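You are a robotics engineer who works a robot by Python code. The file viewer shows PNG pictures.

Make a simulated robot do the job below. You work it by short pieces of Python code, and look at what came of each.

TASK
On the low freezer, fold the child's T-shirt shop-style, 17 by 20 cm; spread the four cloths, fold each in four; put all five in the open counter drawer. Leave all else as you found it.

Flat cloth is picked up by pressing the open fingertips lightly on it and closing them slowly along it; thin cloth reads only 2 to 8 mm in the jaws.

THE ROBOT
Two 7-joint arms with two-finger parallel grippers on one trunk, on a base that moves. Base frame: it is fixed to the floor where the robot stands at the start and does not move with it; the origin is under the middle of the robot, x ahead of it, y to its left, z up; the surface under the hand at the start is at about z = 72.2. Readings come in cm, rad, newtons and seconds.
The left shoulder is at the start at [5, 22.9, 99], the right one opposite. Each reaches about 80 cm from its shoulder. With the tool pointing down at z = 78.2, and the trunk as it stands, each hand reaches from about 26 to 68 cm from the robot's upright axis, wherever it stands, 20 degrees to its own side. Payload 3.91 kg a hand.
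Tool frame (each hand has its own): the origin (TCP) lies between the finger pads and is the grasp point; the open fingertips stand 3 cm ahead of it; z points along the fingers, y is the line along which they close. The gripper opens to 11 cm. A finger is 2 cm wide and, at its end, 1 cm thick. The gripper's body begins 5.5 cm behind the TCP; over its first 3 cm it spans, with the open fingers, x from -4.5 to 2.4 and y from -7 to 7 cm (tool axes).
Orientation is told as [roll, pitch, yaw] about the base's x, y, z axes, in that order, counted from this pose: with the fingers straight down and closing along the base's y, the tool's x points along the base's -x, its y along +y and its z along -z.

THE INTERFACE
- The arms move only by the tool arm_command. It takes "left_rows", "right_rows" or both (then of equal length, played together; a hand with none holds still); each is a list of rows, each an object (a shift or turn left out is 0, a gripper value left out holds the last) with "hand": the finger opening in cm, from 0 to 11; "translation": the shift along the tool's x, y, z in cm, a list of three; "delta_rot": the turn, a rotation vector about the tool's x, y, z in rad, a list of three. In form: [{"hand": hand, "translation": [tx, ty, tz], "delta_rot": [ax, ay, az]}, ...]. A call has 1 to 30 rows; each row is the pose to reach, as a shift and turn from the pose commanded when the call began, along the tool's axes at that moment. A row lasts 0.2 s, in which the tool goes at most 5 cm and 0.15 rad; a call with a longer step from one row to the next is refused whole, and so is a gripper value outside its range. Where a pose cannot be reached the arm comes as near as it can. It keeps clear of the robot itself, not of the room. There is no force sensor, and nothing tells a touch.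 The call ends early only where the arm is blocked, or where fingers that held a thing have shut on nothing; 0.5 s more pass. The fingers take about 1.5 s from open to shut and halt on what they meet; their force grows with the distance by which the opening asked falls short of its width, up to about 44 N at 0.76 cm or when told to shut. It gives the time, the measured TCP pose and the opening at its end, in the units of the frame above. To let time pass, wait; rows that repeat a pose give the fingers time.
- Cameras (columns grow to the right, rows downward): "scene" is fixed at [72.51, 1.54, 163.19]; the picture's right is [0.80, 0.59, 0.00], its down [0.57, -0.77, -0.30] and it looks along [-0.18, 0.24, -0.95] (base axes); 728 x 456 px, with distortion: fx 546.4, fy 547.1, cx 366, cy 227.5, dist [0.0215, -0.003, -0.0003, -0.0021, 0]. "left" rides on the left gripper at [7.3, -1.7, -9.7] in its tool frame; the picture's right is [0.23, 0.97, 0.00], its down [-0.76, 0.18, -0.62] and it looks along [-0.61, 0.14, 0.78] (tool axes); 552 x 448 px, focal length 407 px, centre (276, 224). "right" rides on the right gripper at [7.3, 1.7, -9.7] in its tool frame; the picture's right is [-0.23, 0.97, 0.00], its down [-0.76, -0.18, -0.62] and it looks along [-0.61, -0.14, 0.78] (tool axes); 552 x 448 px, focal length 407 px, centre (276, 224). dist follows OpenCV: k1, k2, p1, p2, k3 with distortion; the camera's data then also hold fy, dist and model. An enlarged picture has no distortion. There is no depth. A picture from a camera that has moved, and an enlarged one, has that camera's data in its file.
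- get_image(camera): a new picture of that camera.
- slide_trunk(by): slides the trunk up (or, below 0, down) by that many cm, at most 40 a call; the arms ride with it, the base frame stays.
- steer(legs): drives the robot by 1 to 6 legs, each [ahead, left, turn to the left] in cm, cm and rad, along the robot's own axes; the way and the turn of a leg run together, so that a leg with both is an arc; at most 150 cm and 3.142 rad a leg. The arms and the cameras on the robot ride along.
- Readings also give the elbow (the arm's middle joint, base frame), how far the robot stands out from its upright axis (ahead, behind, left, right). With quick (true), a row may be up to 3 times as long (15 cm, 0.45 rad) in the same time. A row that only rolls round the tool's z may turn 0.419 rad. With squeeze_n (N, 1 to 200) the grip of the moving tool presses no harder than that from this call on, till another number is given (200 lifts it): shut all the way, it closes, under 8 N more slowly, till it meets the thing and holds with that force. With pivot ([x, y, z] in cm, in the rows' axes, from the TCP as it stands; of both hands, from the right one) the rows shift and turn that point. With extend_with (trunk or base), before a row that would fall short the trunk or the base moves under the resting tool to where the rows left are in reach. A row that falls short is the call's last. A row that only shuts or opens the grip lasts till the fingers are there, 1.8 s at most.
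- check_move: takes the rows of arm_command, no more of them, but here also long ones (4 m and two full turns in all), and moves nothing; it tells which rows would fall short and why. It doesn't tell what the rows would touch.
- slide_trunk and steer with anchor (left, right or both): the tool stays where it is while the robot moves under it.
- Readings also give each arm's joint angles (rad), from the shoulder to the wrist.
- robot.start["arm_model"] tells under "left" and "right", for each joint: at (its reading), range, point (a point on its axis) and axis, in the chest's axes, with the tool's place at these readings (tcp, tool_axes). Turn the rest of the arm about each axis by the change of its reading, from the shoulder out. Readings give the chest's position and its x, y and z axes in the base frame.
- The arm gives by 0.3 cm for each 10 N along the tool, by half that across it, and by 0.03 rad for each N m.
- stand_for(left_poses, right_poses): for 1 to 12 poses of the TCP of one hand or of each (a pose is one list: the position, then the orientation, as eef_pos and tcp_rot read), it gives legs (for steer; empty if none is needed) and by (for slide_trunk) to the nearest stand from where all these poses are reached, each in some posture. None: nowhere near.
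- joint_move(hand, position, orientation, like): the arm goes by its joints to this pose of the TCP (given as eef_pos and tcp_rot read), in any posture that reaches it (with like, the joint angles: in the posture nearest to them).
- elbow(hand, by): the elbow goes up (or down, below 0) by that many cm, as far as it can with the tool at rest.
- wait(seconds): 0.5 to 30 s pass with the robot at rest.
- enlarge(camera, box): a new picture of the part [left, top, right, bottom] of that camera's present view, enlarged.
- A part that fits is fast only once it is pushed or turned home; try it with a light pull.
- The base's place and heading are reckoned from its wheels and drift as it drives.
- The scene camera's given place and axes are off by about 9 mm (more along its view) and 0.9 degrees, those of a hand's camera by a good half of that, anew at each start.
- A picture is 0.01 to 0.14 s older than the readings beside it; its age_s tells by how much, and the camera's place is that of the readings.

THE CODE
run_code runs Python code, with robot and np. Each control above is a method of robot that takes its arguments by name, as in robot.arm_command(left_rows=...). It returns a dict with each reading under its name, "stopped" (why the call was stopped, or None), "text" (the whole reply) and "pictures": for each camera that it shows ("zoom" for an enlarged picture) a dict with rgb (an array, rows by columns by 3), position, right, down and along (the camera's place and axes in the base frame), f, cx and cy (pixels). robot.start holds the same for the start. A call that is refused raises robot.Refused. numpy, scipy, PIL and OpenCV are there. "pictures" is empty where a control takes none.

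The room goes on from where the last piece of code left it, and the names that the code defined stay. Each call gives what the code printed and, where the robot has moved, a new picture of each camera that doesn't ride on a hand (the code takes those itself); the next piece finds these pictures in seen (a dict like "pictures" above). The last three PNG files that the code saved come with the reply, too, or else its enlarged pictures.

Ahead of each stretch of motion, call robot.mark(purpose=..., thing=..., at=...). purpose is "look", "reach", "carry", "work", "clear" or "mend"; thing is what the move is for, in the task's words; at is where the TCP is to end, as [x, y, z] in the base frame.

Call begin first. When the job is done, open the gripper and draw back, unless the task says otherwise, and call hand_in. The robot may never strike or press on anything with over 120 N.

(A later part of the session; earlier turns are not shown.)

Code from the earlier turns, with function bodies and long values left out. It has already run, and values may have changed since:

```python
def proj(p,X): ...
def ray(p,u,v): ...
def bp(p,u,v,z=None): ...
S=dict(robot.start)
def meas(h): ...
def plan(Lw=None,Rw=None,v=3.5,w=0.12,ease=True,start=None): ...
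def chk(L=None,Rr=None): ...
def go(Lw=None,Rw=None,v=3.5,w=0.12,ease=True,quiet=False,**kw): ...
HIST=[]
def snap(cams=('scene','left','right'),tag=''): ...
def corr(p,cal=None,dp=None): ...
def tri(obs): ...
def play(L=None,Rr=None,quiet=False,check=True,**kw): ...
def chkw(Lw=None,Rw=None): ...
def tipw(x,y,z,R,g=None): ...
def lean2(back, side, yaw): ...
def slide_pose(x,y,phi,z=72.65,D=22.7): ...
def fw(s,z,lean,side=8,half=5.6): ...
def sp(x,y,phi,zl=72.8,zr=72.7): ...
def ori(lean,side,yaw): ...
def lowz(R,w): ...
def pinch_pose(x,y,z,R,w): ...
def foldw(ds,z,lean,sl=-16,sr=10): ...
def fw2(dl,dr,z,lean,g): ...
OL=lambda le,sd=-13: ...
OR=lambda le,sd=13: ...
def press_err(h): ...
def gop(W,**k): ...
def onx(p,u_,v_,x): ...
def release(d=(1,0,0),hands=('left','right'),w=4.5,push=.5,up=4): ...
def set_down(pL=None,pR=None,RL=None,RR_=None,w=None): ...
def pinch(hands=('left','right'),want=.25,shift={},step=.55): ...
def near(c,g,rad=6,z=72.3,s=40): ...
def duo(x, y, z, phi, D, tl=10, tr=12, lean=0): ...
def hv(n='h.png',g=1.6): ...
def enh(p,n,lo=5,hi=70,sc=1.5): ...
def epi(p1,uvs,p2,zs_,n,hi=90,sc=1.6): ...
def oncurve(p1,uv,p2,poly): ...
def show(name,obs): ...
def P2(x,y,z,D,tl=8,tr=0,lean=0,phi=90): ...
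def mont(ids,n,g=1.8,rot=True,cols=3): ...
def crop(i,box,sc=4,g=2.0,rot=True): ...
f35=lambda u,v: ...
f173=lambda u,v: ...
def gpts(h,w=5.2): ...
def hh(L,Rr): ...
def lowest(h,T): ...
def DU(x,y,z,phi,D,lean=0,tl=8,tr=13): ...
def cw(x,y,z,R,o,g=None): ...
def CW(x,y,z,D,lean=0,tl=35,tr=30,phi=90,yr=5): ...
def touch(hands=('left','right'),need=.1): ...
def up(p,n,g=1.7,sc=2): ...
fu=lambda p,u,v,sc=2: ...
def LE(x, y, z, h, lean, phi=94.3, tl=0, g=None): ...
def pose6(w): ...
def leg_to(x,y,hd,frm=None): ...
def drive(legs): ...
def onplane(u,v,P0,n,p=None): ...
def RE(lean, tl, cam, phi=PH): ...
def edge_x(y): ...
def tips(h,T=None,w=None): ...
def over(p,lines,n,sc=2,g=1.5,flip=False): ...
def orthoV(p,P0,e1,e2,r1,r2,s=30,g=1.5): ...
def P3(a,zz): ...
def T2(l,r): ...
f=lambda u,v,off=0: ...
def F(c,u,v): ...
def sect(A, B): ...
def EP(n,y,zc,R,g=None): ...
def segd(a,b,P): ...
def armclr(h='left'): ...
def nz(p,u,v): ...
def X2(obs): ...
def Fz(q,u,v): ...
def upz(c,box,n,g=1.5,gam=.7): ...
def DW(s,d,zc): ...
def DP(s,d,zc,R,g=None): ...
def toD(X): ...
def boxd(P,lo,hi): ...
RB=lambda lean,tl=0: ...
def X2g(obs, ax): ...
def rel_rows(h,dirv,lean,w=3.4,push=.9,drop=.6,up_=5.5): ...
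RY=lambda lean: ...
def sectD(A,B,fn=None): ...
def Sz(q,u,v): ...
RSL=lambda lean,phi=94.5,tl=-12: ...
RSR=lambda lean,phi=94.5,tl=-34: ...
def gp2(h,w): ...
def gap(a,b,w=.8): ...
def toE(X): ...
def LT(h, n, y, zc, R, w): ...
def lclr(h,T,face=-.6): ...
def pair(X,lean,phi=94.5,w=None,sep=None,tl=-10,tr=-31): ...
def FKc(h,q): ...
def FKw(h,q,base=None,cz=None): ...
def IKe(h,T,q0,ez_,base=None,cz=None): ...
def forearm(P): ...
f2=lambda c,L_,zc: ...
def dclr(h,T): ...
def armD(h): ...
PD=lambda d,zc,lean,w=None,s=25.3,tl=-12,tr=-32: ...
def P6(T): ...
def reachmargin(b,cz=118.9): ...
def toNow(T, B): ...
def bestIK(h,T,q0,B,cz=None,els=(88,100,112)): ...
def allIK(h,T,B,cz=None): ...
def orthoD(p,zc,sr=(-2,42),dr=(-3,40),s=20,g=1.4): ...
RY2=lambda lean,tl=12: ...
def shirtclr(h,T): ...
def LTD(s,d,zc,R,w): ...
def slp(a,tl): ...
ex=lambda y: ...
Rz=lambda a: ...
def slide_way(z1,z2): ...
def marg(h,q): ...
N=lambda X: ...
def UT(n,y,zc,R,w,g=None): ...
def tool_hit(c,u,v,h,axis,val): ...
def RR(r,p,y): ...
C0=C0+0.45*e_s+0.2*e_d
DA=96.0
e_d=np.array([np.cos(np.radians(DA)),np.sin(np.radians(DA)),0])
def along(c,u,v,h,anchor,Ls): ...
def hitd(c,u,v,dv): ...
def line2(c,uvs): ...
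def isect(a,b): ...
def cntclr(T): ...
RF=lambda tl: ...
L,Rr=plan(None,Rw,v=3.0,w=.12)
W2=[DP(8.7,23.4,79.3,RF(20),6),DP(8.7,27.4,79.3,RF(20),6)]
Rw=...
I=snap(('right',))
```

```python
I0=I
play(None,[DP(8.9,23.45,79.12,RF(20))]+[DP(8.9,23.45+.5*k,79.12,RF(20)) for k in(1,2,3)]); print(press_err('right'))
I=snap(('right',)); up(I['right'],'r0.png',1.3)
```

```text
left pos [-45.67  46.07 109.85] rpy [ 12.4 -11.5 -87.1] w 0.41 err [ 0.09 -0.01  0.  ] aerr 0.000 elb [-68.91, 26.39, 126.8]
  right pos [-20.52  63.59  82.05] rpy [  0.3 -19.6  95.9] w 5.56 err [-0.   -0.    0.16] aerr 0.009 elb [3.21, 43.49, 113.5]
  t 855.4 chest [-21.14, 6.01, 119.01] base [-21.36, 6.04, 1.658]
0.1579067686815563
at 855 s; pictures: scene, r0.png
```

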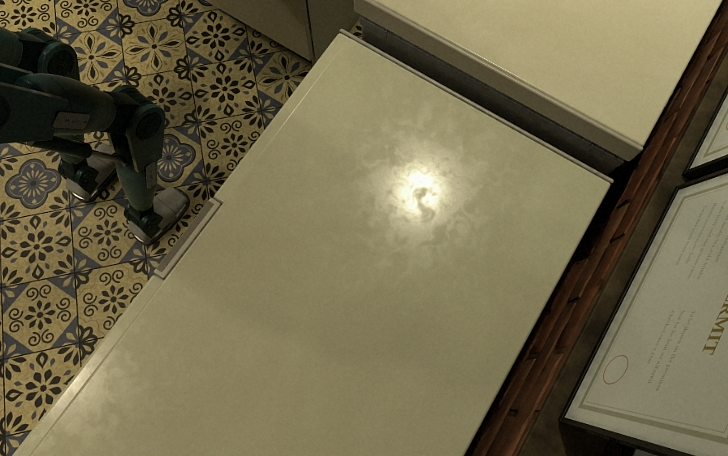

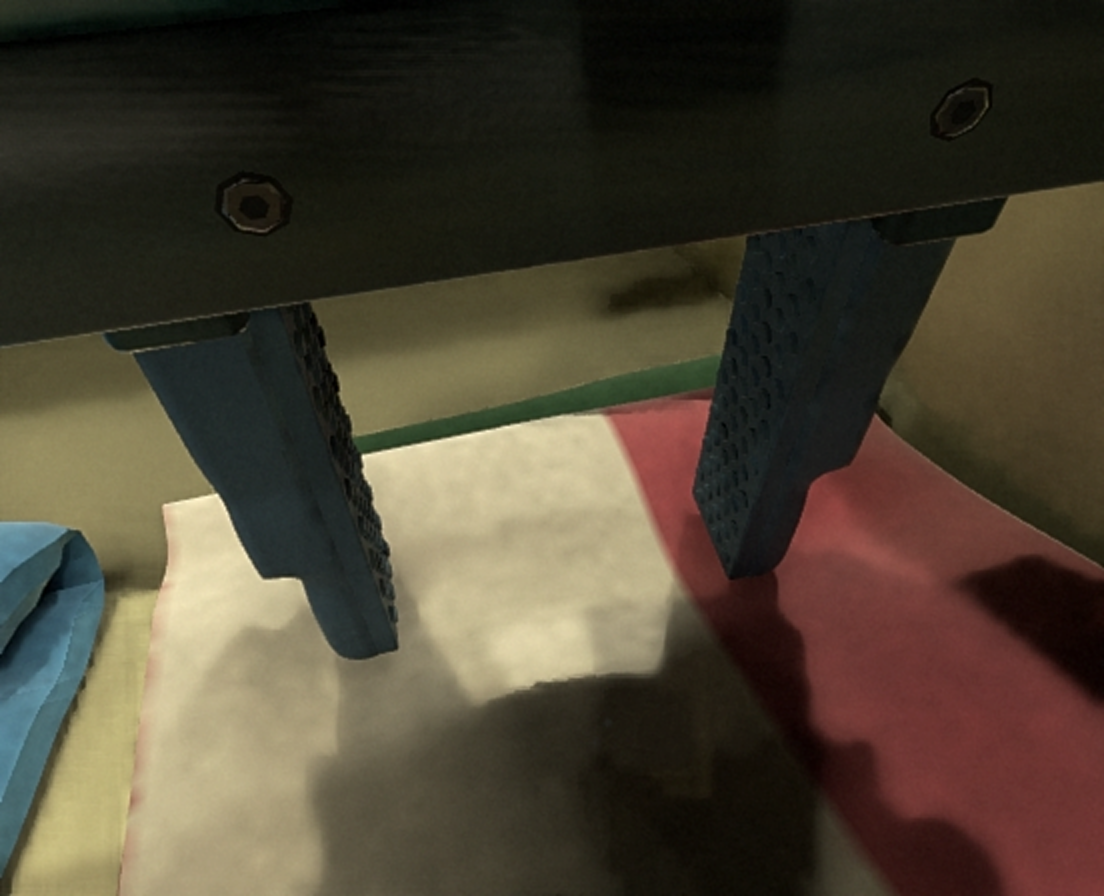

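```python
T=[DP(8.9,24.95+.6*k,79.12,RF(20+.4*k)) for k in(1,2,3,4,5)]
print(cntclr(T),dclr('right',T).min(0))
play(None,T,quiet=True); print(press_err('right'))
Rw=[DP(8.9,27.5,81.5,RF(22)),DP(9,23,85,RF(17),7),DP(9.3,17.5,87.5,RF(5),8)]
L,Rr=plan(None,Rw,v=2.6); print(dclr('right',Rr).min(0))
robot.mark(purpose='clear',thing='striped cloth',at=list(Rw[-1][0]))
play(None,Rr)
I=snap(('right',)); up(I['right'],'r0.png',1.3); cr=corr(I['right']); print(np.round(toD(cr['position']),1))
```

```text
[4.5 4.  3.5 3.  2.5] [10.2  1.7 21.3  2.   1.1]
0.16480762902796187
[ 8.7  1.7 21.3  1.5  2. ]
  left pos [-45.67  46.08 109.84] rpy [ 12.3 -11.6 -87.1] w 0.41 err [ 0.09  0.   -0.01] aerr 0.002 elb [-68.9, 26.41, 126.89]
  right pos [-20.17  56.85  90.49] rpy [ 0.1 -5.2 96.1] w 7.87 err [ 0.05 -0.04  0.05] aerr 0.005 elb [6.21, 43.72, 118.9]
  t 858.5 chest [-21.13, 6.03, 119.08] base [-21.36, 6.04, 1.658]
[11.   9.2 99.2]
at 859 s; pictures: scene, r0.png
```

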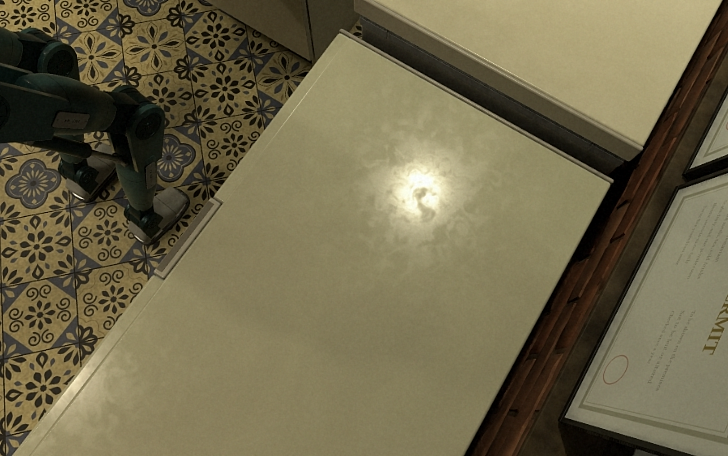

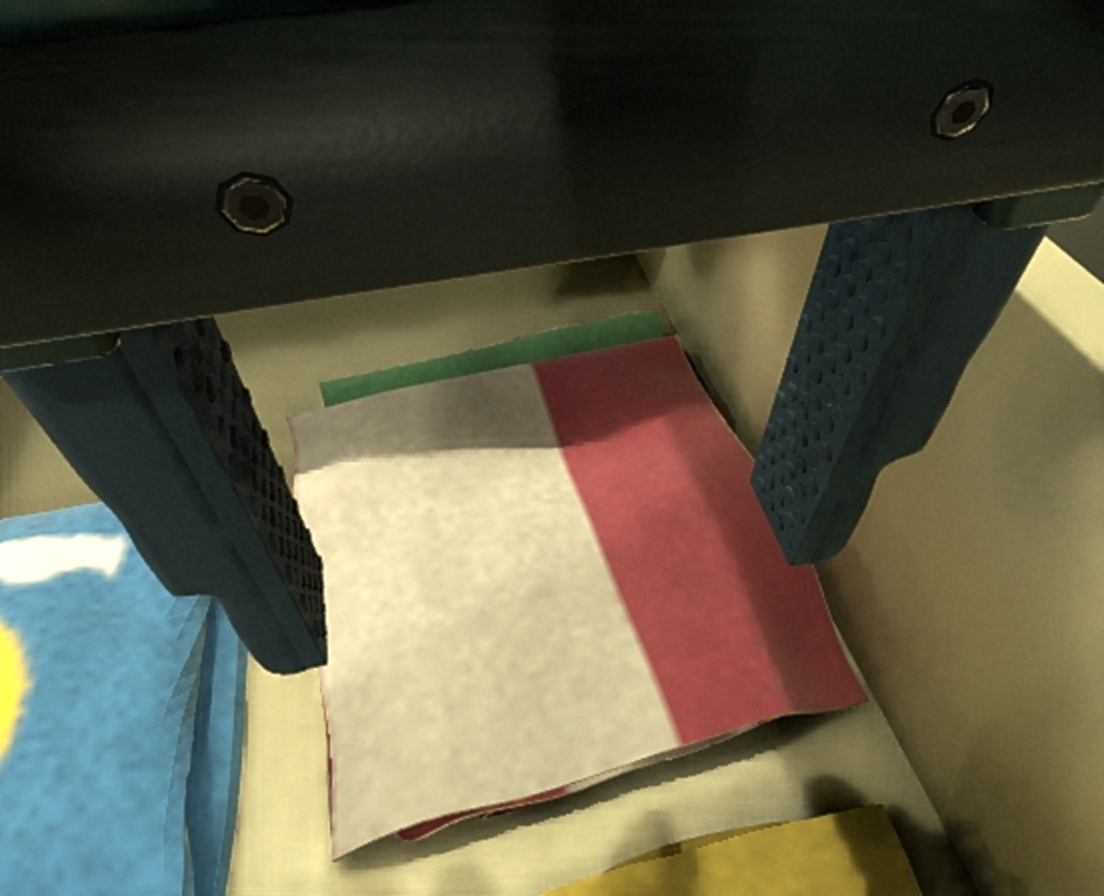

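```python
za=upz('right',(230,0,400,120),'z1.png',1.4,.65); zb=upz('right',(110,40,260,140),'z2.png',1.5,.65)
for nm,uv in(('top wall corner',(866,700)),('stripe end',(682,745)),('free corner',(334,858)),('L2',(410,838)),('spine L',(289,418)),('spine R',(678,337))):
    print(nm,[np.round(toD(bp(*F(cr,*uv),zc)),1).tolist() for zc in(78,79,80,81)])
print('yellow',f2(cr,[(882,805),(540,893)],79.3),'green',f2(cr,[(322,383),(657,313)],79))
```

```text
top wall corner [[0.6, 17.6, 78.0], [1.1, 17.2, 79.0], [1.5, 16.8, 80.0], [2.0, 16.4, 81.0]]
stripe end [[5.9, 17.5, 78.0], [6.1, 17.2, 79.0], [6.4, 16.8, 80.0], [6.6, 16.4, 81.0]]
free corner [[15.1, 16.9, 78.0], [14.9, 16.5, 79.0], [14.7, 16.1, 80.0], [14.5, 15.8, 81.0]]
L2 [[13.2, 16.9, 78.0], [13.1, 16.5, 79.0], [13.0, 16.2, 80.0], [12.9, 15.8, 81.0]]
spine L [[16.0, 33.0, 78.0], [15.8, 31.9, 79.0], [15.5, 30.8, 80.0], [15.3, 29.6, 81.0]]
spine R [[0.3, 33.9, 78.0], [0.8, 32.8, 79.0], [1.3, 31.6, 80.0], [1.8, 30.4, 81.0]]
yellow [[2.12, 14.55], [10.4, 14.59]] green [[14.55, 33.51], [1.1, 34.44]]
at 859 s; pictures: z1.png, z2.png
```

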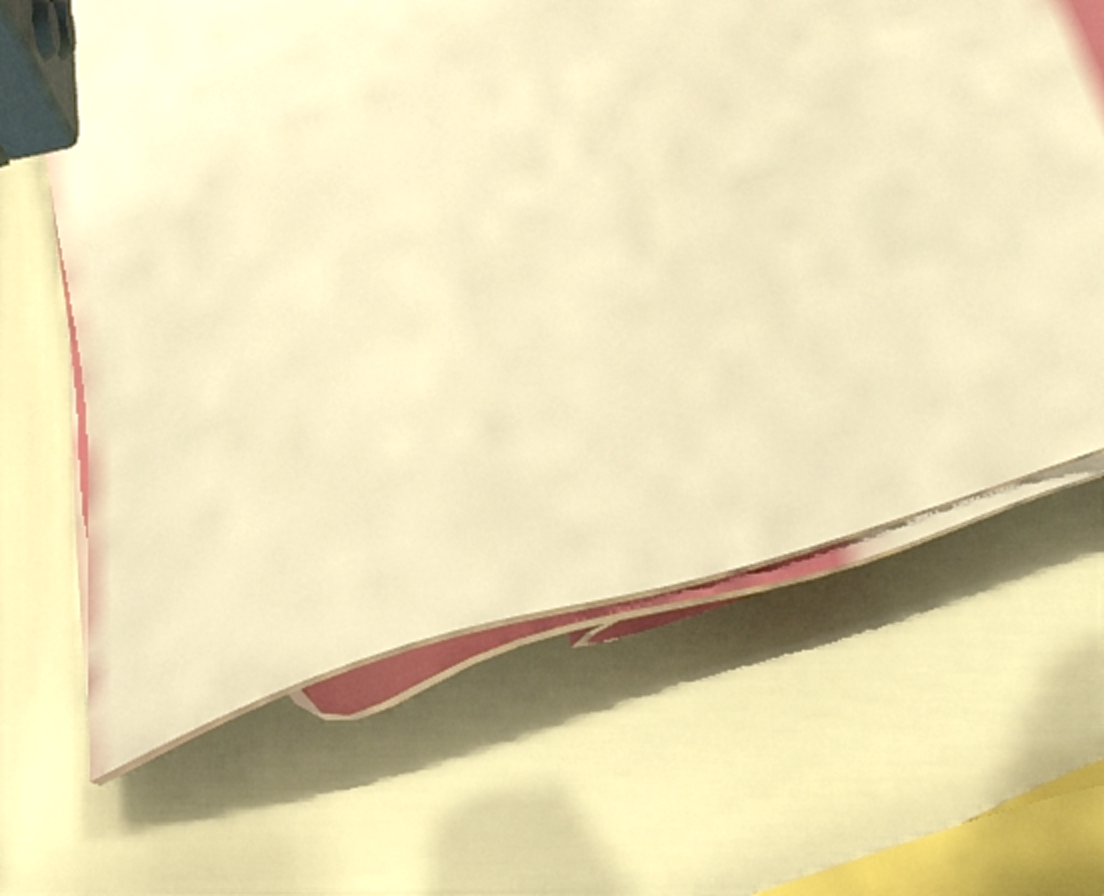

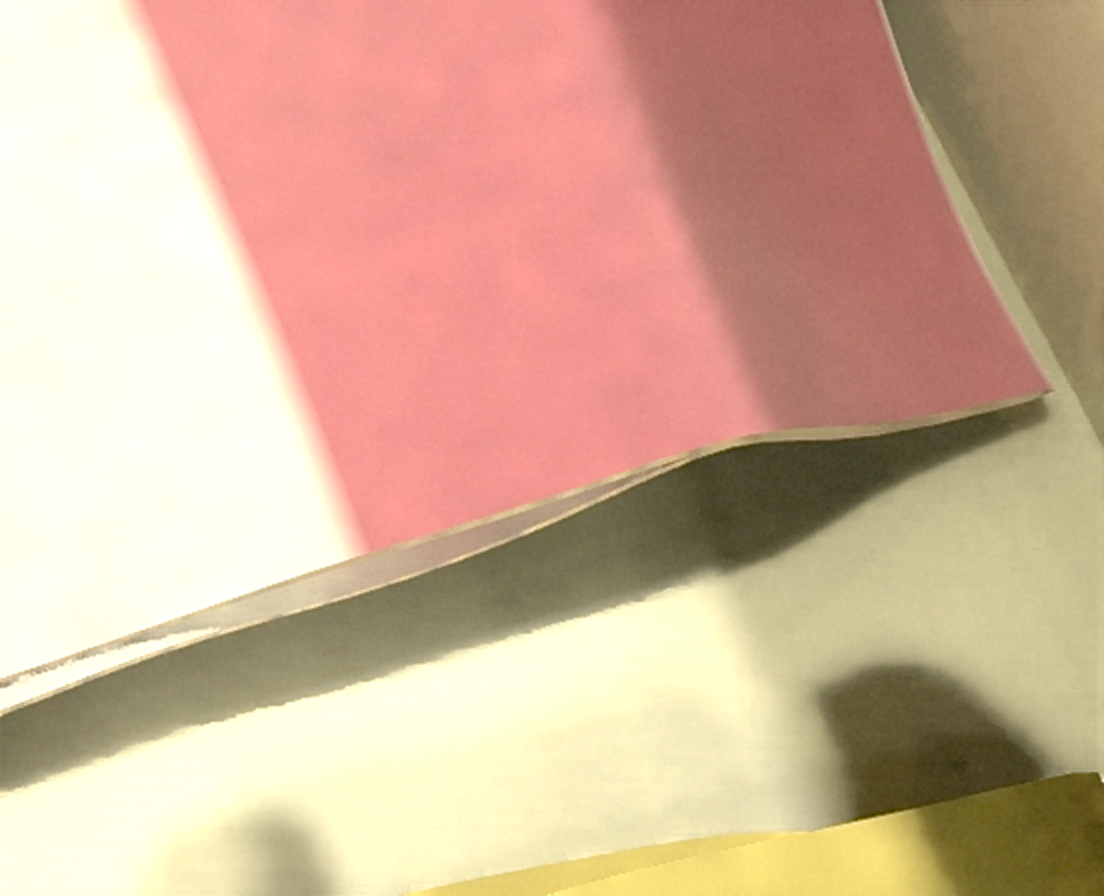

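```python
Rw=[DP(10.5,14.2,82.6,RF(13),9)]
L,Rr=plan(None,Rw,v=2.2); print(len(Rr),chk(None,Rr)[:200],dclr('right',Rr).min(0),hh(None,Rr))
T=Rw[-1]; print('cam',np.round(toD(T[0]+T[1]@np.array([7.3,1.7,-9.7])),1))
```

```text
4 every row is in reach [ 1.3  3.2 19.7  9.1  4.8] [16.2 16.2 16.9 17.2]
cam [12.2  4.2 93.3]
at 859 s; pictures: scene
```

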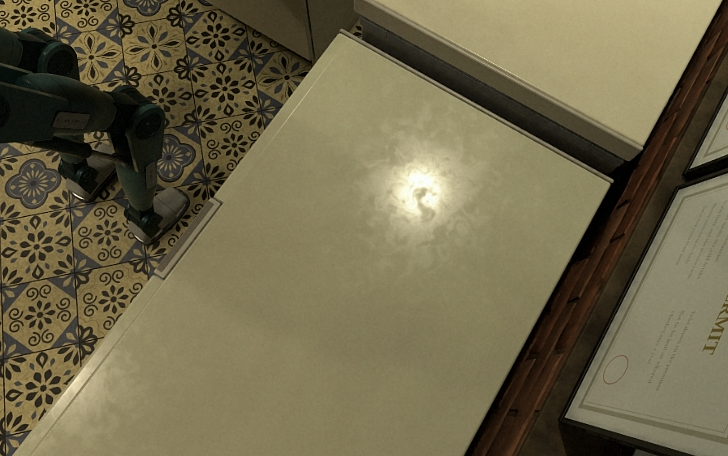

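```python
Rw=[DP(10,12.5,86.6,RF(7),8.5),DP(10.3,8.6,85.2,RF(10),9)]
L,Rr=plan(None,Rw,v=2.2); c_=dclr('right',Rr); print(len(Rr),chk(None,Rr)[:200],c_.min(0),hh(None,Rr))
assert c_[:,:2].min()>1.5
robot.mark(purpose='look',thing='striped cloth (inner layers)',at=list(Rw[-1][0]))
play(None,Rr); print(armD('right'))
I=snap(('right',)); up(I['right'],'r0.png',1.3); cr=corr(I['right']); print(np.round(toD(cr['position']),1))
uv=proj(cr,DW(11.5,17.5,78.8)); za=upz('right',(int(uv[0]-70),int(uv[1]-55),int(uv[0]+70),int(uv[1]+55)),'z1.png',1.4,.6)
uv=proj(cr,DW(5,17.5,78.8)); zb=upz('right',(int(uv[0]-70),int(uv[1]-55),int(uv[0]+70),int(uv[1]+55)),'z2.png',1.4,.6)
```

```text
6 every row is in reach [ 3.7  3.2 20.1  9.2  7.4] [16.1 15.8 15.9 16.1 16.6 16.8]
  left pos [-45.67  46.09 109.84] rpy [ 12.3 -11.5 -87.1] w 0.41 err [ 0.09  0.01 -0.01] aerr 0.001 elb [-68.9, 26.41, 126.89]
  right pos [-20.23  47.7   88.1 ] rpy [ 0.1 -9.9 96. ] w 8.96 err [ 0.02  0.02 -0.01] aerr 0.003 elb [7.71, 43.4, 118.7]
  t 860.2 chest [-21.13, 6.04, 119.08] base [-21.36, 6.04, 1.658]
[15.4 19.2 31.6 27.1]
[12.  -0.6 96.1]
at 860 s; pictures: scene, r0.png, z1.png, z2.png
```

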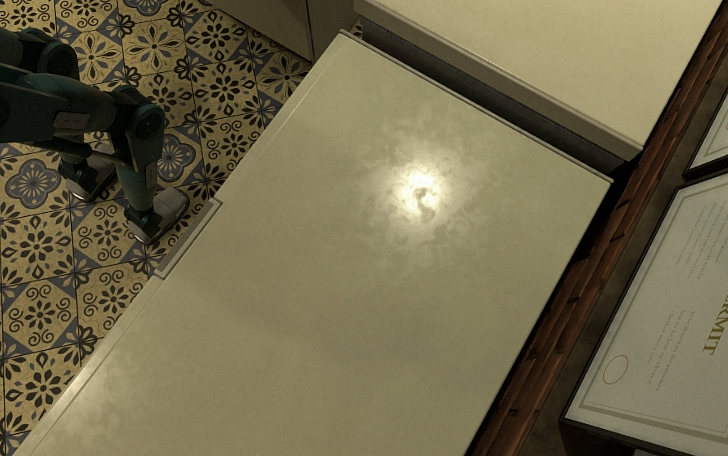

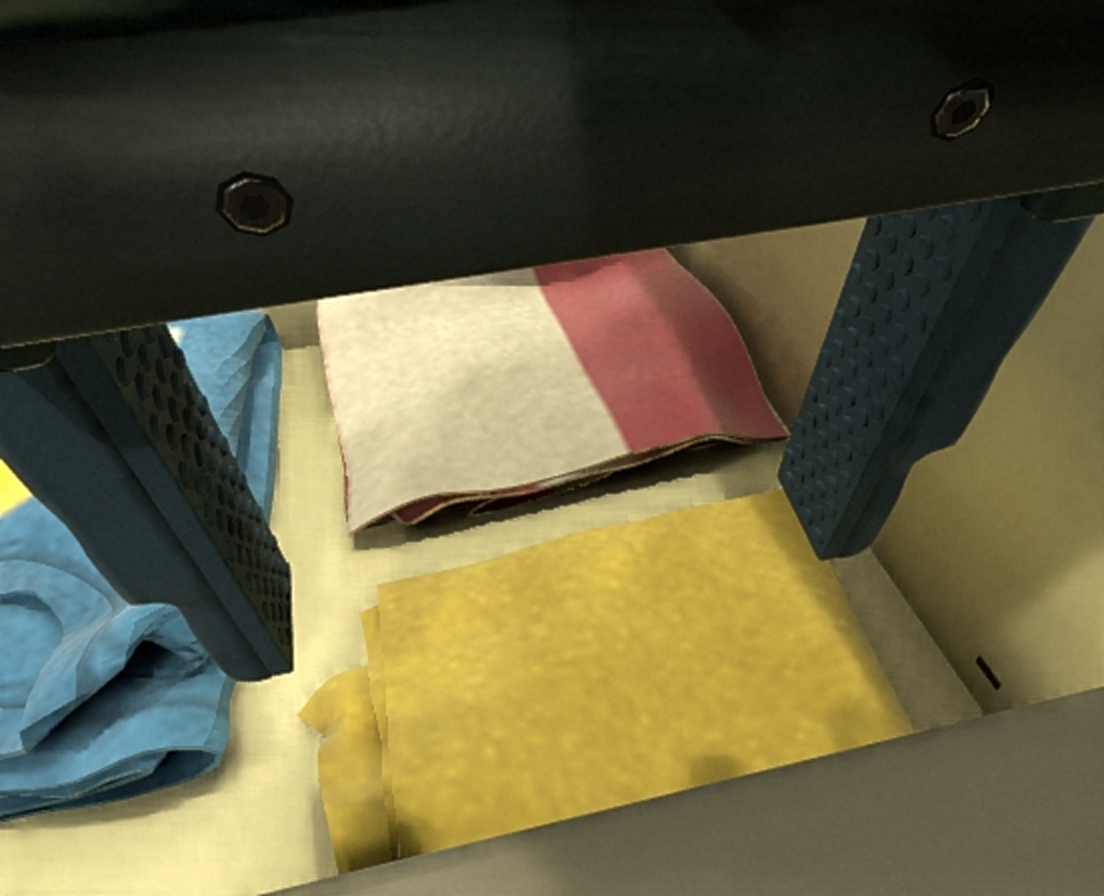

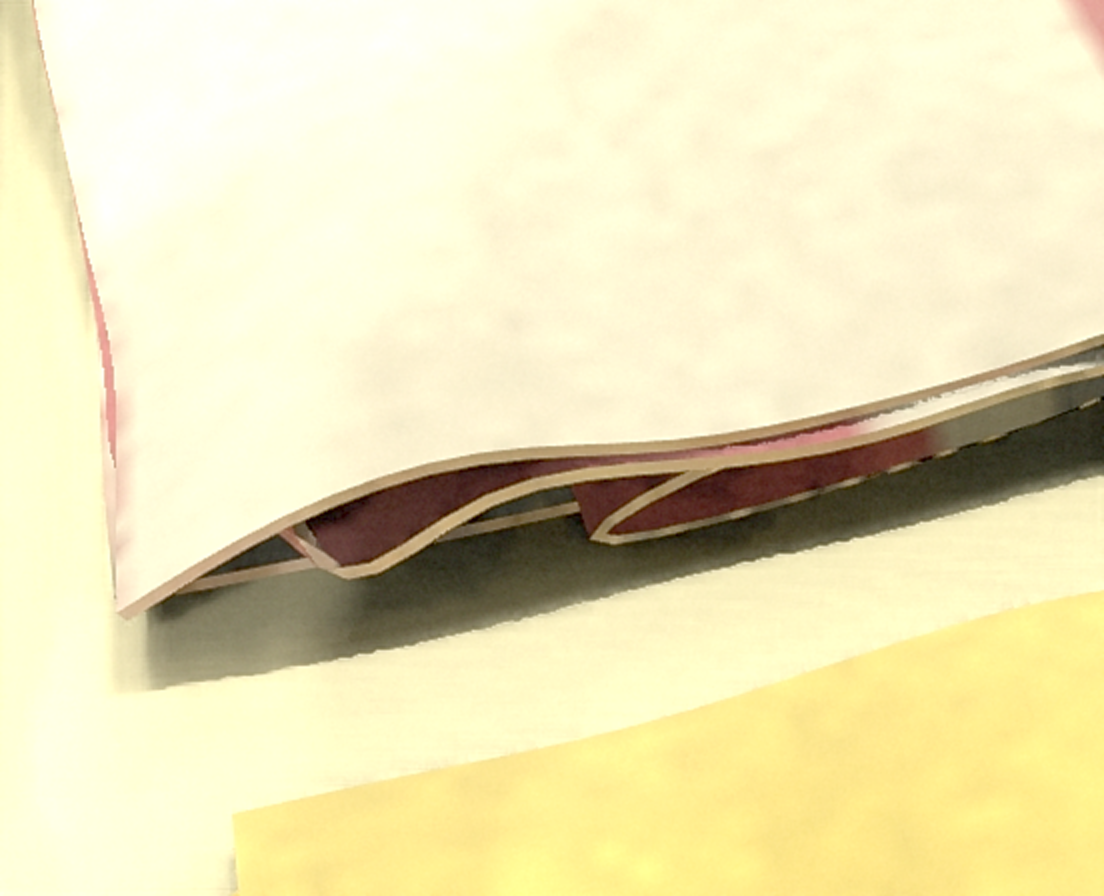

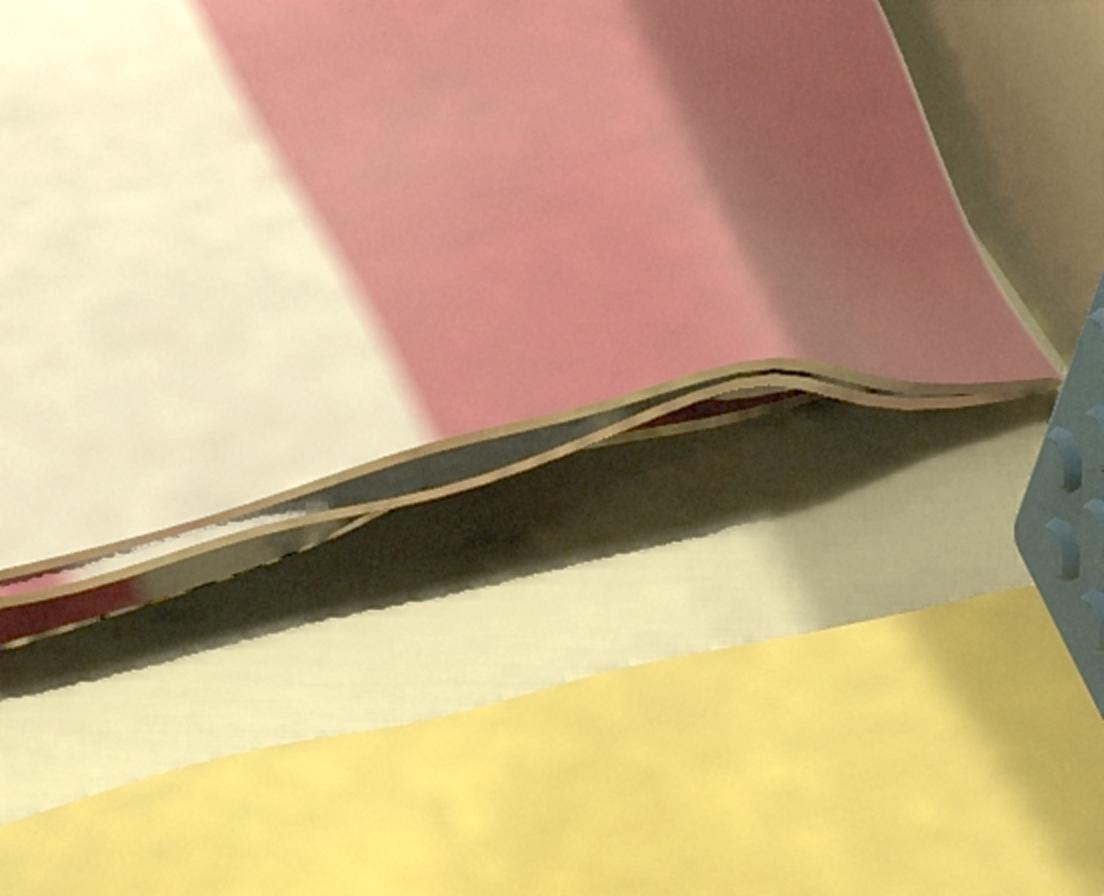

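```python
RP=[p for p in HIST if p['cam']=='right']; cA,cB=corr(RP[-2]),corr(RP[-1]); qa,qb=corr(dict(za,cam='right')),corr(dict(zb,cam='right'))
print(np.round(toD(cA['position']),1),np.round(toD(cB['position']),1))
# earlier enlargement boxes: (230,0,400,120) and (110,40,260,140); map their pixels to the upright 2x picture
for nm,a,b in(('L1 corner',F(cA,334,859),Fz(qa,124,612)),('L2 valley',F(cA,408,838),Fz(qa,350,575)),('V',F(cA,484,815),Fz(qa,597,541)),('L2 stripe',F(cA,568,791),Fz(qa,862,436)),('L1 stripe',F(cA,682,745),Fz(qb,437,442)),('wall corner',F(cA,866,700),Fz(qb,1062,382)),('hump',F(cA,790,712),Fz(qb,775,362))):
    X,e=tri([a,b]); print(nm,np.round(toD(X),2),e)
def hd(q,u,v,dv):
    d=ray(*Fz(q,u,v)); o=q['position']; t=(dv-(o-C0)@e_d)/(d@e_d); return np.round(toD(o+t*d),2).tolist()
print('L2',[hd(qa,u,v,16.5) for u,v in((450,522),(560,480),(700,466),(860,438),(1000,395))],[hd(qb,u,v,16.6) for u,v in((300,520),(420,498),(560,455),(680,400),(780,380))])
print('L1',[hd(qa,u,v,16.5) for u,v in((300,515),(450,462),(700,442),(900,397))])
print('L3/4 at z 77.9',[np.round(toD(bp(*Fz(q,u,v),77.9)),2).tolist() for q,u,v in((qa,200,585),(qa,520,520),(qa,700,522),(qa,940,455),(qb,330,535),(qb,700,425))])
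print('yellow edge',[np.round(toD(tri([F(cA,882,805),F(cB,783,490)])[0]),2)],f2(cB,[(380,585),(520,550),(640,515)],79.2))
```

```text
[11.   9.2 99.2] [12.  -0.6 96.1]
L1 corner [14.85 16.55 78.79] [0.08, 0.08]
L2 valley [13.17 16.7  78.56] [0.04, 0.04]
V [11.29 16.94 78.16] [0.05, 0.05]
L2 stripe [ 9.19 16.73 78.96] [0.04, 0.04]
L1 stripe [ 6.21 16.94 79.52] [0.06, 0.06]
wall corner [ 0.7  17.36 78.48] [0.09, 0.09]
hump [ 3.33 17.11 79.55] [0.01, 0.01]
L2 [[12.32, 16.5, 79.1], [11.47, 16.5, 79.32], [10.43, 16.5, 79.19], [9.2, 16.5, 79.16], [8.11, 16.5, 79.34]] [[7.33, 16.6, 79.31], [6.38, 16.6, 79.3], [5.26, 16.6, 79.48], [4.32, 16.6, 79.82], [3.51, 16.6, 79.83]]
L1 [[13.37, 16.5, 79.46], [12.24, 16.5, 79.71], [10.41, 16.5, 79.43], [8.88, 16.5, 79.51]]
L3/4 at z 77.9 [[14.32, 17.53, 77.9], [11.8, 17.58, 77.9], [10.42, 17.18, 77.9], [8.41, 17.41, 77.9], [6.75, 17.8, 77.9], [3.37, 18.27, 77.9]]
yellow edge [array([ 2.09, 14.62, 79.06])] [[13.97, 13.97], [10.12, 14.21], [6.55, 14.62]]
at 860 s; pictures: none, as the robot has not moved
```

```python
def LTd(s,d,zc,R,w,g=None):
    b=R[:,1]*np.sign(R[2,1]); return tipw(*(DW(s,d,zc)+b*w/2),R,g)
RH=RB(35,3)
Rw=[DP(10,13,87,RE(8,8,'L',DA+150),7),DP(9,16.5,85.5,RE(22,4,'L',DA+105),5.5),LTd(7.8,15.9,80.6,RH,5,5),LTd(7.8,16.3,78.9,RH,5,5)]
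L,Rr=plan(None,Rw,v=2.2,w=.125); print(len(Rr),chk(None,Rr)[:200]); print(dclr('right',Rr)); print(hh(None,Rr))
W2=[LTd(7.8,17.3,78.3,RH,5),LTd(8.3,18.4,78.7,RH,5),LTd(15.7,18.3,78.6,RH,5)]
W2=[(a,b,5.) for a,b,_ in W2]
print(chkw(None,Rw+W2)[:200],dclr('right',W2),shirtclr('right',W2),hh(None,W2))
```

```text
16 every row is in reach
[[ 3.7  3.6 20.1 17.5  7.6]
 [ 3.9  3.6 20.2 15.7  8. ]
 [ 4.4  3.8 20.4 13.9  8.3]
 [ 4.9  4.  20.8 12.4  8.6]
 [ 5.3  4.3 20.9 11.2  8.6]
 [ 5.2  4.5 20.4 10.4  8.4]
 [ 5.   4.  20.   9.8  8.2]
 [ 4.9  3.5 19.7  9.4  7.9]
 [ 4.9  3.  19.6  9.1  7.5]
 [ 4.7  2.6 19.5  9.   7.1]
 [ 4.6  2.5 19.5  9.   6.7]
 [ 4.4  2.6 19.6  9.3  6.1]
 [ 3.5  2.9 19.6  9.9  4.8]
 [ 3.5  3.3 19.5 10.6  3.1]
 [ 3.3  3.5 19.3 10.6  1.3]
 [ 2.8  3.5 19.2 10.4  0.6]]
[16.7 16.7 16.8 17.1 17.2 17.4 16.9 16.5 16.2 16.2 16.4 16.8 17.7 18.8 19.8 20.2]
every row is in reach [[ 3.3  3.5 19.2  9.5 -0. ]
 [ 4.5  4.  18.7  8.4  0.4]
 [ 4.3 11.4 11.3  8.5  0.3]] [7.2 7.  0.7] [20.8 20.4 13.7]
at 860 s; pictures: scene
```

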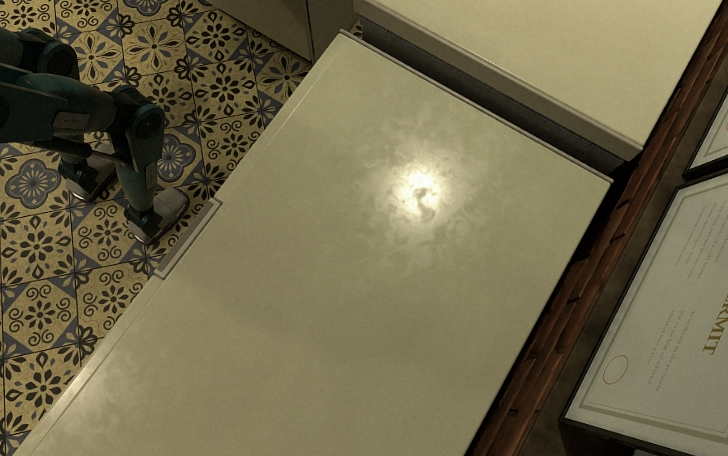

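```python
robot.mark(purpose='mend',thing='striped cloth (flipped inner corner)',at=list(W2[-1][0]))
play(None,Rr); print(armD('right'),S['right_joint angles'])
I=snap(('right',)); up(I['right'],'r0.png',1.4); cr=corr(I['right']); print(np.round(toD(cr['position']),1))
za=upz('right',(90,0,290,220),'z1.png',1.4,.6)
```

```text
left pos [-45.66  46.09 109.83] rpy [ 12.3 -11.5 -87.2] w 0.41 err [ 0.1   0.01 -0.02] aerr 0.003 elb [-68.9, 26.41, 126.89]
  right pos [-18.84  56.47  82.75] rpy [35.1 -2.2  4.2] w 4.91 err [-0.02  0.02  0.  ] aerr 0.005 elb [8.5, 42.11, 110.8]
  t 863.9 chest [-21.13, 6.03, 119.07] base [-21.36, 6.04, 1.658]
[ 8.  11.  29.4 24. ] [1.311, 0.379, -1.932, 1.693, -2.557, 1.197, 0.119]
[15.5 13.  91.2]
at 864 s; pictures: scene, r0.png, z1.png
```

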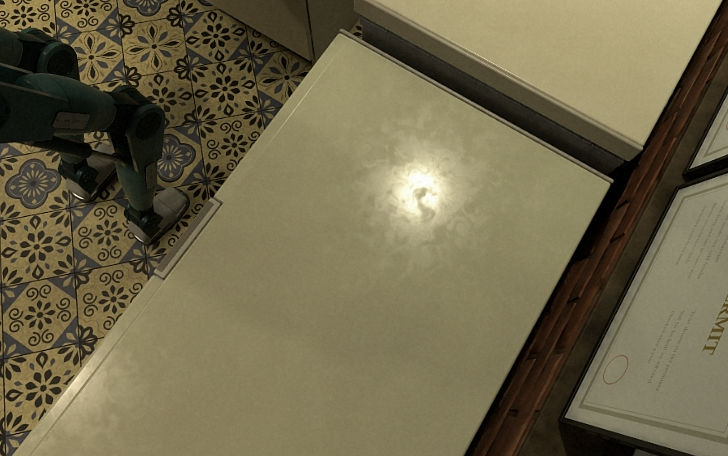

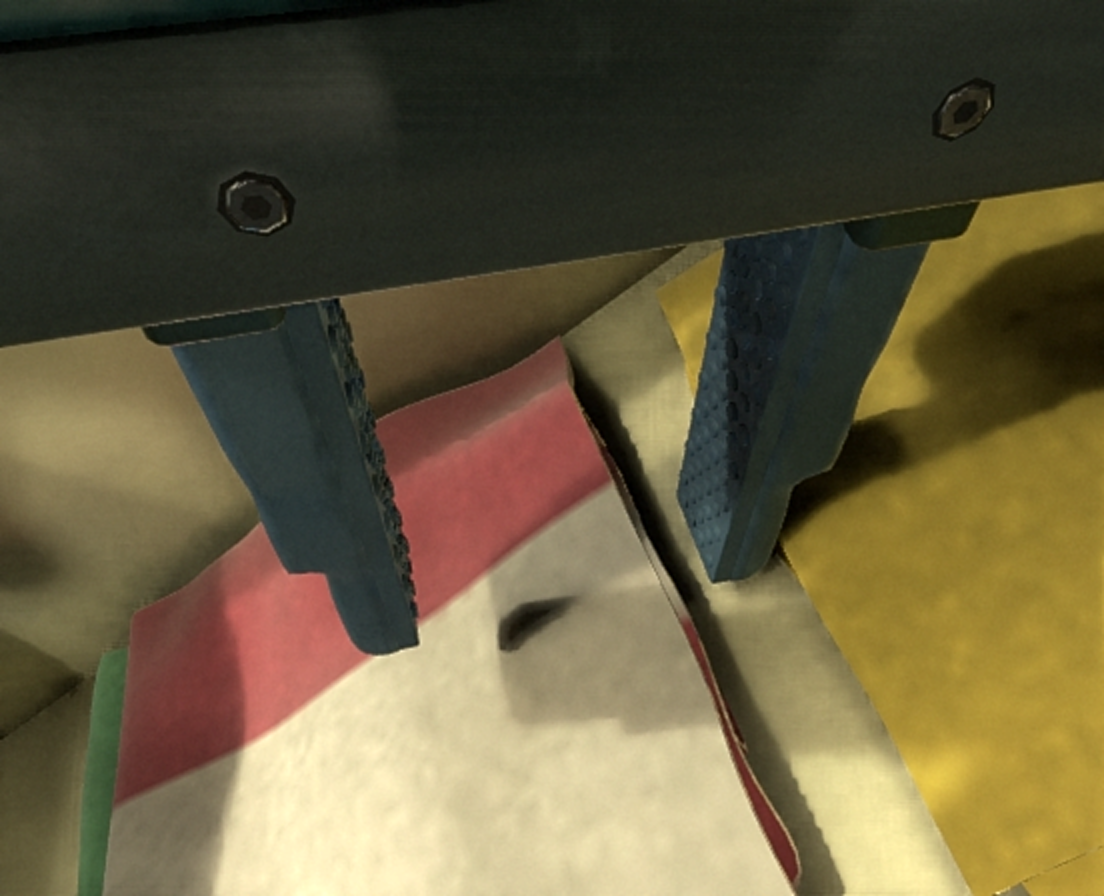

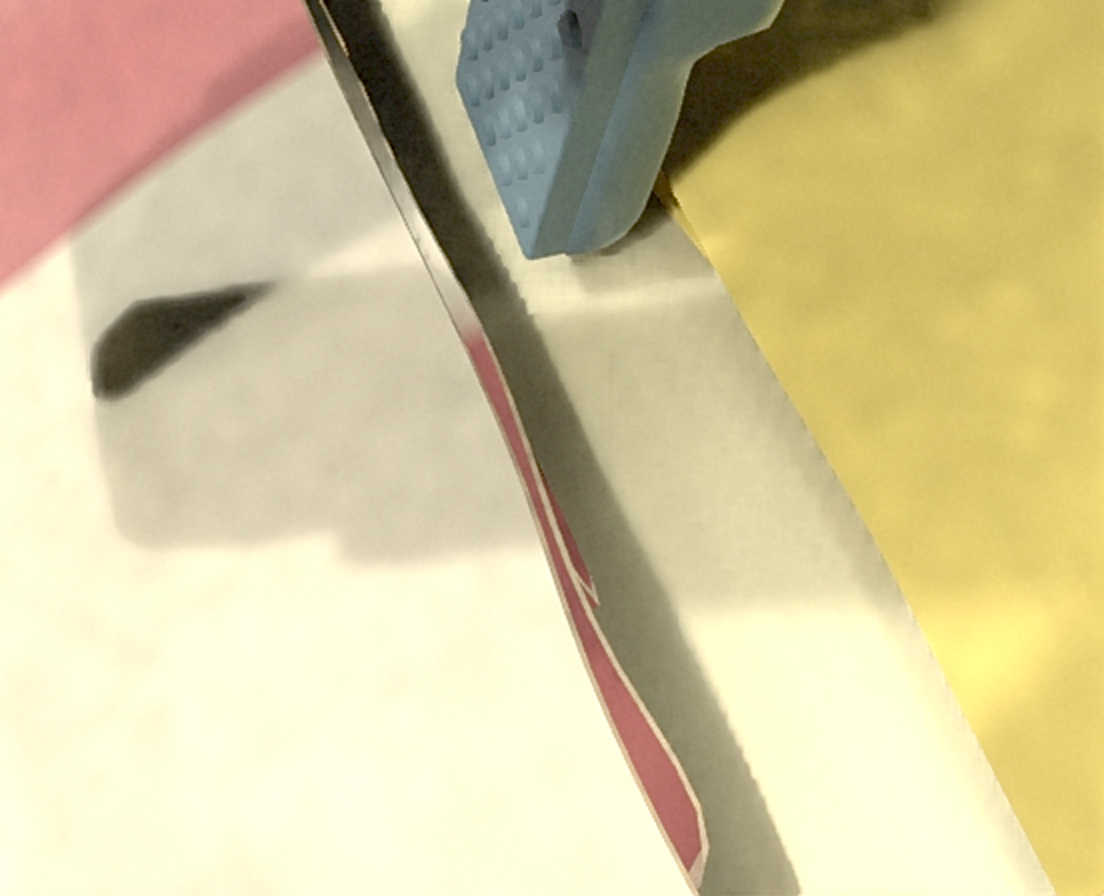

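```python
for nm,uv,X in(('L1 stripe',(611,481),(6.21,16.94,79.52)),('L2 stripe',(688,620),(9.19,16.73,78.96)),('V',(745,755),(11.29,16.94,78.16)),('wall corner',(558,338),(.7,17.36,78.48)),('valley',(799,865),(13.17,16.7,78.56))):
    print(nm,np.round(toD(bp(*F(cr,*uv),X[2]))-X,2))
p,R=meas('right'); b=R[:,1]*np.sign(R[2,1]); T0=p+2.95*R[:,2]-b*S['right_gripper_width']/2
print('tip',np.round(toD(T0),2),[np.round(2*(np.array([551,447])-proj(cr,T0+k*R[:,0]))+.5) for k in(-1,1)])
print('wall/floor',f2(cr,[(566,335),(680,248),(3,738)],77.6))
```

```text
L1 stripe [0.06 0.25 0.  ]
L2 stripe [0.05 0.24 0.  ]
V [0.08 0.23 0.  ]
wall corner [0.14 0.21 0.  ]
valley [-0.01  0.2   0.  ]
tip [ 7.84 16.37 78.93] [array([672., 493.]), array([710., 585.])]
wall/floor [[-0.09, 17.65], [-0.25, 14.08], [-0.16, 42.66]]
at 864 s; pictures: none, as the robot has not moved
```

```python
T=[LTd(s,d,zc,RH,4.9) for s,d,zc in((7.8,16.65,78.45),(7.8,17.1,78.27),(7.8,17.5,78.27),(7.85,17.85,78.5),(8.0,18.25,78.68),(8.3,18.65,78.7))]
play(None,T); print(armD('right'))
I=snap(('right',)); up(I['right'],'r0.png',1.4); za=upz('right',(90,0,290,220),'z1.png',1.4,.6)
```

```text
left pos [-45.67  46.06 109.87] rpy [ 12.3 -11.5 -87.1] w 0.41 err [ 0.09 -0.02  0.02] aerr 0.001 elb [-68.9, 26.41, 126.89]
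  right pos [-19.44  58.62  82.59] rpy [34.9 -2.4  4.2] w 4.91 err [ 0.11 -0.07  0.07] aerr 0.003 elb [7.4, 42.3, 110.79]
  t 865.6 chest [-21.13, 6.0, 119.06] base [-21.36, 6.04, 1.658]
[ 9.4 11.1 29.  21.8]
at 866 s; pictures: scene, r0.png, z1.png
```

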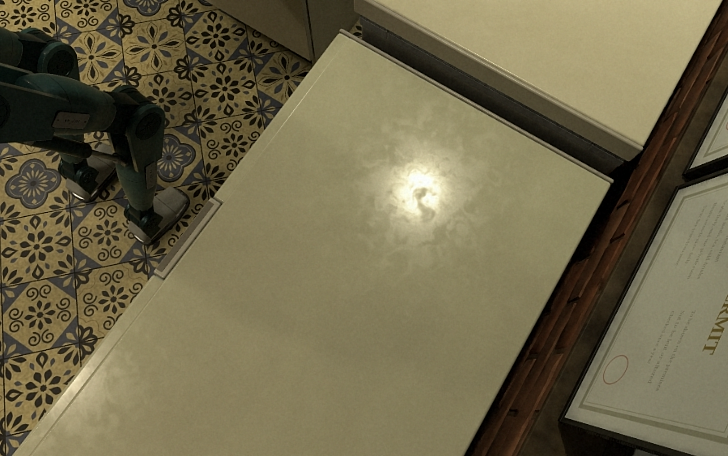

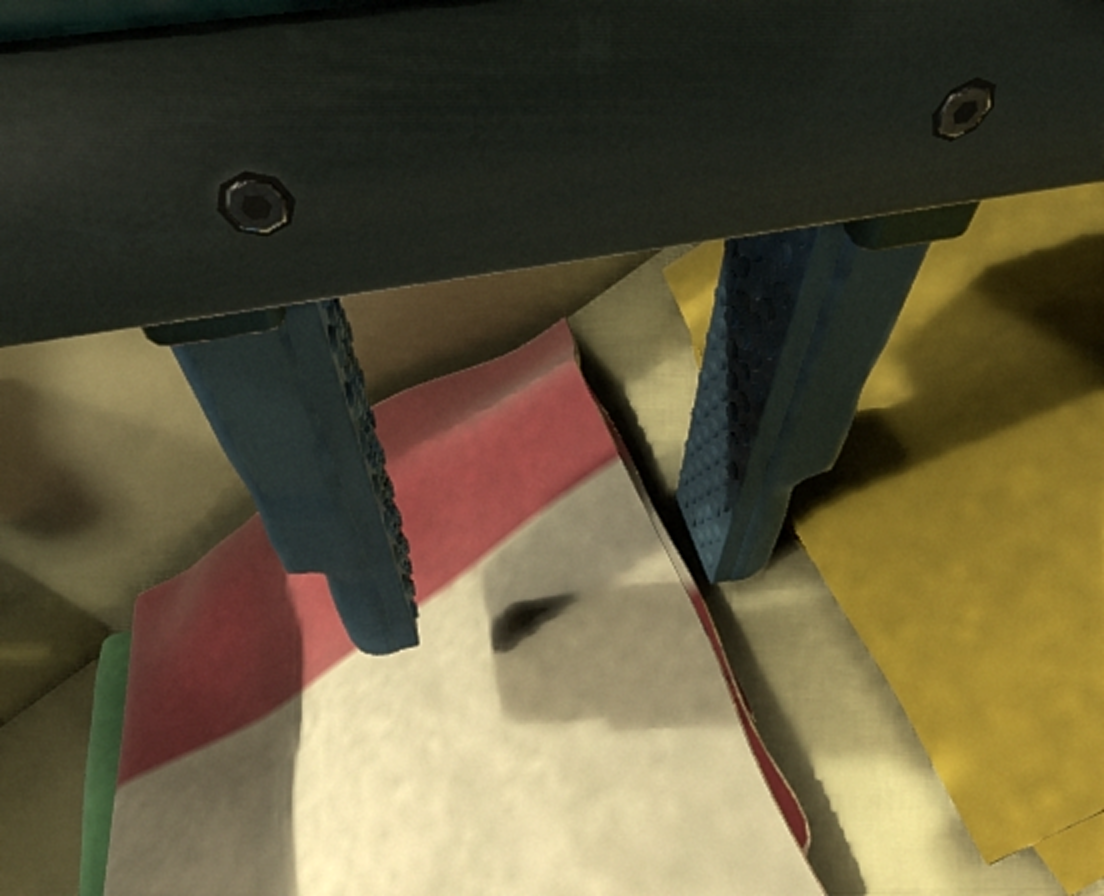

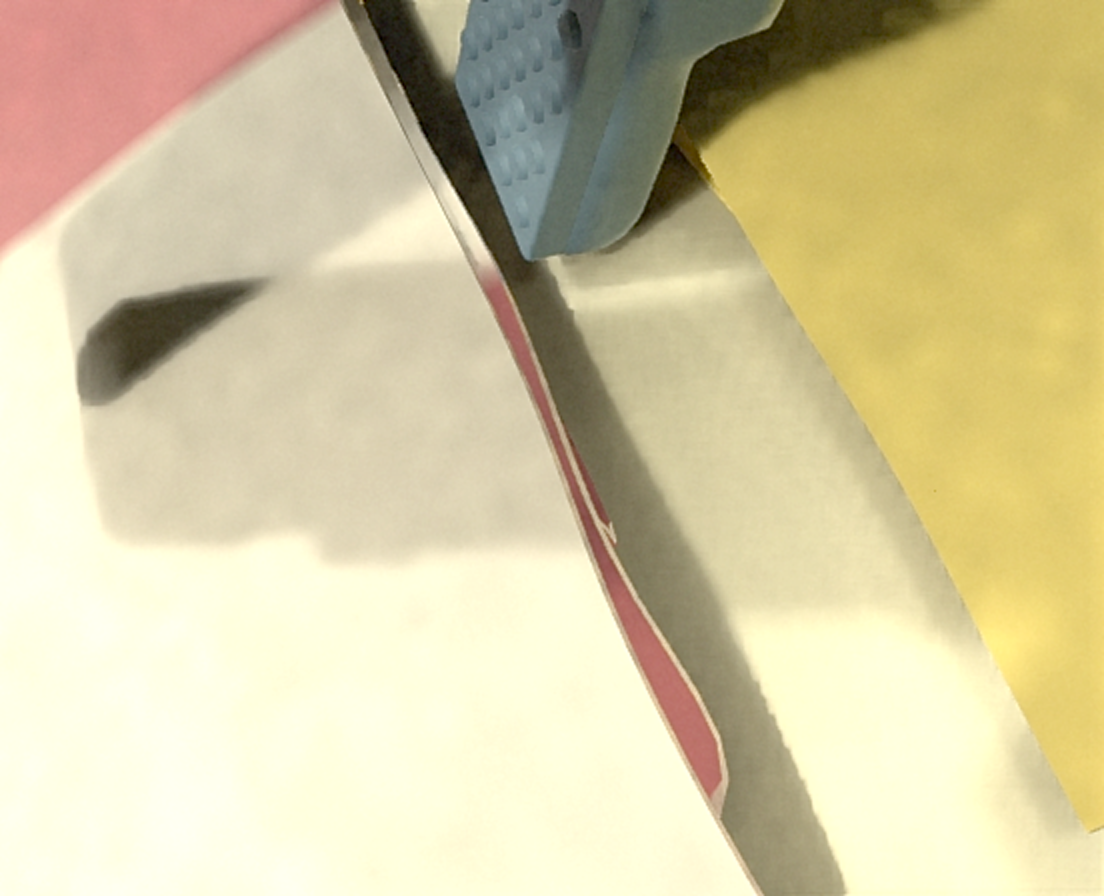

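```python
Ln=snap(('left',))['left']; up(Ln,'l0.png',1.8)
LP=[p for p in HIST if p['cam']=='left']; print([np.round(p['tcp'][0],1).tolist() for p in LP[-4:]])
up(LP[-2],'l1.png',1.8)
cr=corr(I['right'])
for nm,uv,X in(('L1 stripe',(621,456),(6.21,16.94,79.52)),('V',(755,723),(11.29,16.94,78.16)),('wall corner',(567,319),(.7,17.36,78.48)),('yellow',(664,270),(2.09,14.62,79.06))):
    print(nm,np.round(toD(bp(*F(cr,*uv),X[2]))-X,2))
print(S['text'][:0], LAST['text'][-600:])
```

```text
[[25.1, -2.1, 109.9], [-45.8, 46.1, 109.8], [-45.7, 46.1, 109.8], [-45.7, 46.1, 109.9]]
L1 stripe [0.13 2.04 0.  ]
V [0.1  2.02 0.  ]
wall corner [0.23 1.97 0.  ]
yellow [0.09 2.06 0.  ]
 .895, -1.824, 1.763, 2.124, -1.574, -2.316]
left_elbow: [-68.9, 26.41, 126.89]
right_eef_pos: [-19.44, 58.62, 82.59]
right_tcp_rot: [0.609, -0.042, 0.074]
right_gripper_width: 4.91
right_joint angles: [1.312, 0.344, -1.916, 1.595, -2.517, 1.152, 0.061]
right_elbow: [7.4, 42.3, 110.79]
right joints allow a turn about the tool's z of: [3.316, -3.491]
trunk travel left (down, up): [-41.0, 9.3]
robot x, y, heading: [-21.36, 6.04, 1.658]
stands out: [57.0, 30.0, 53.0, 38.0]
chest position: [-21.13, 6.0, 119.06]
chest axes: [[-0.0867, 0.9962, 0.0004], [-0.9962, -0.0867, 0.0], [0.0001, -0.0004, 1.0]]
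at 866 s; pictures: l0.png, l1.png
```

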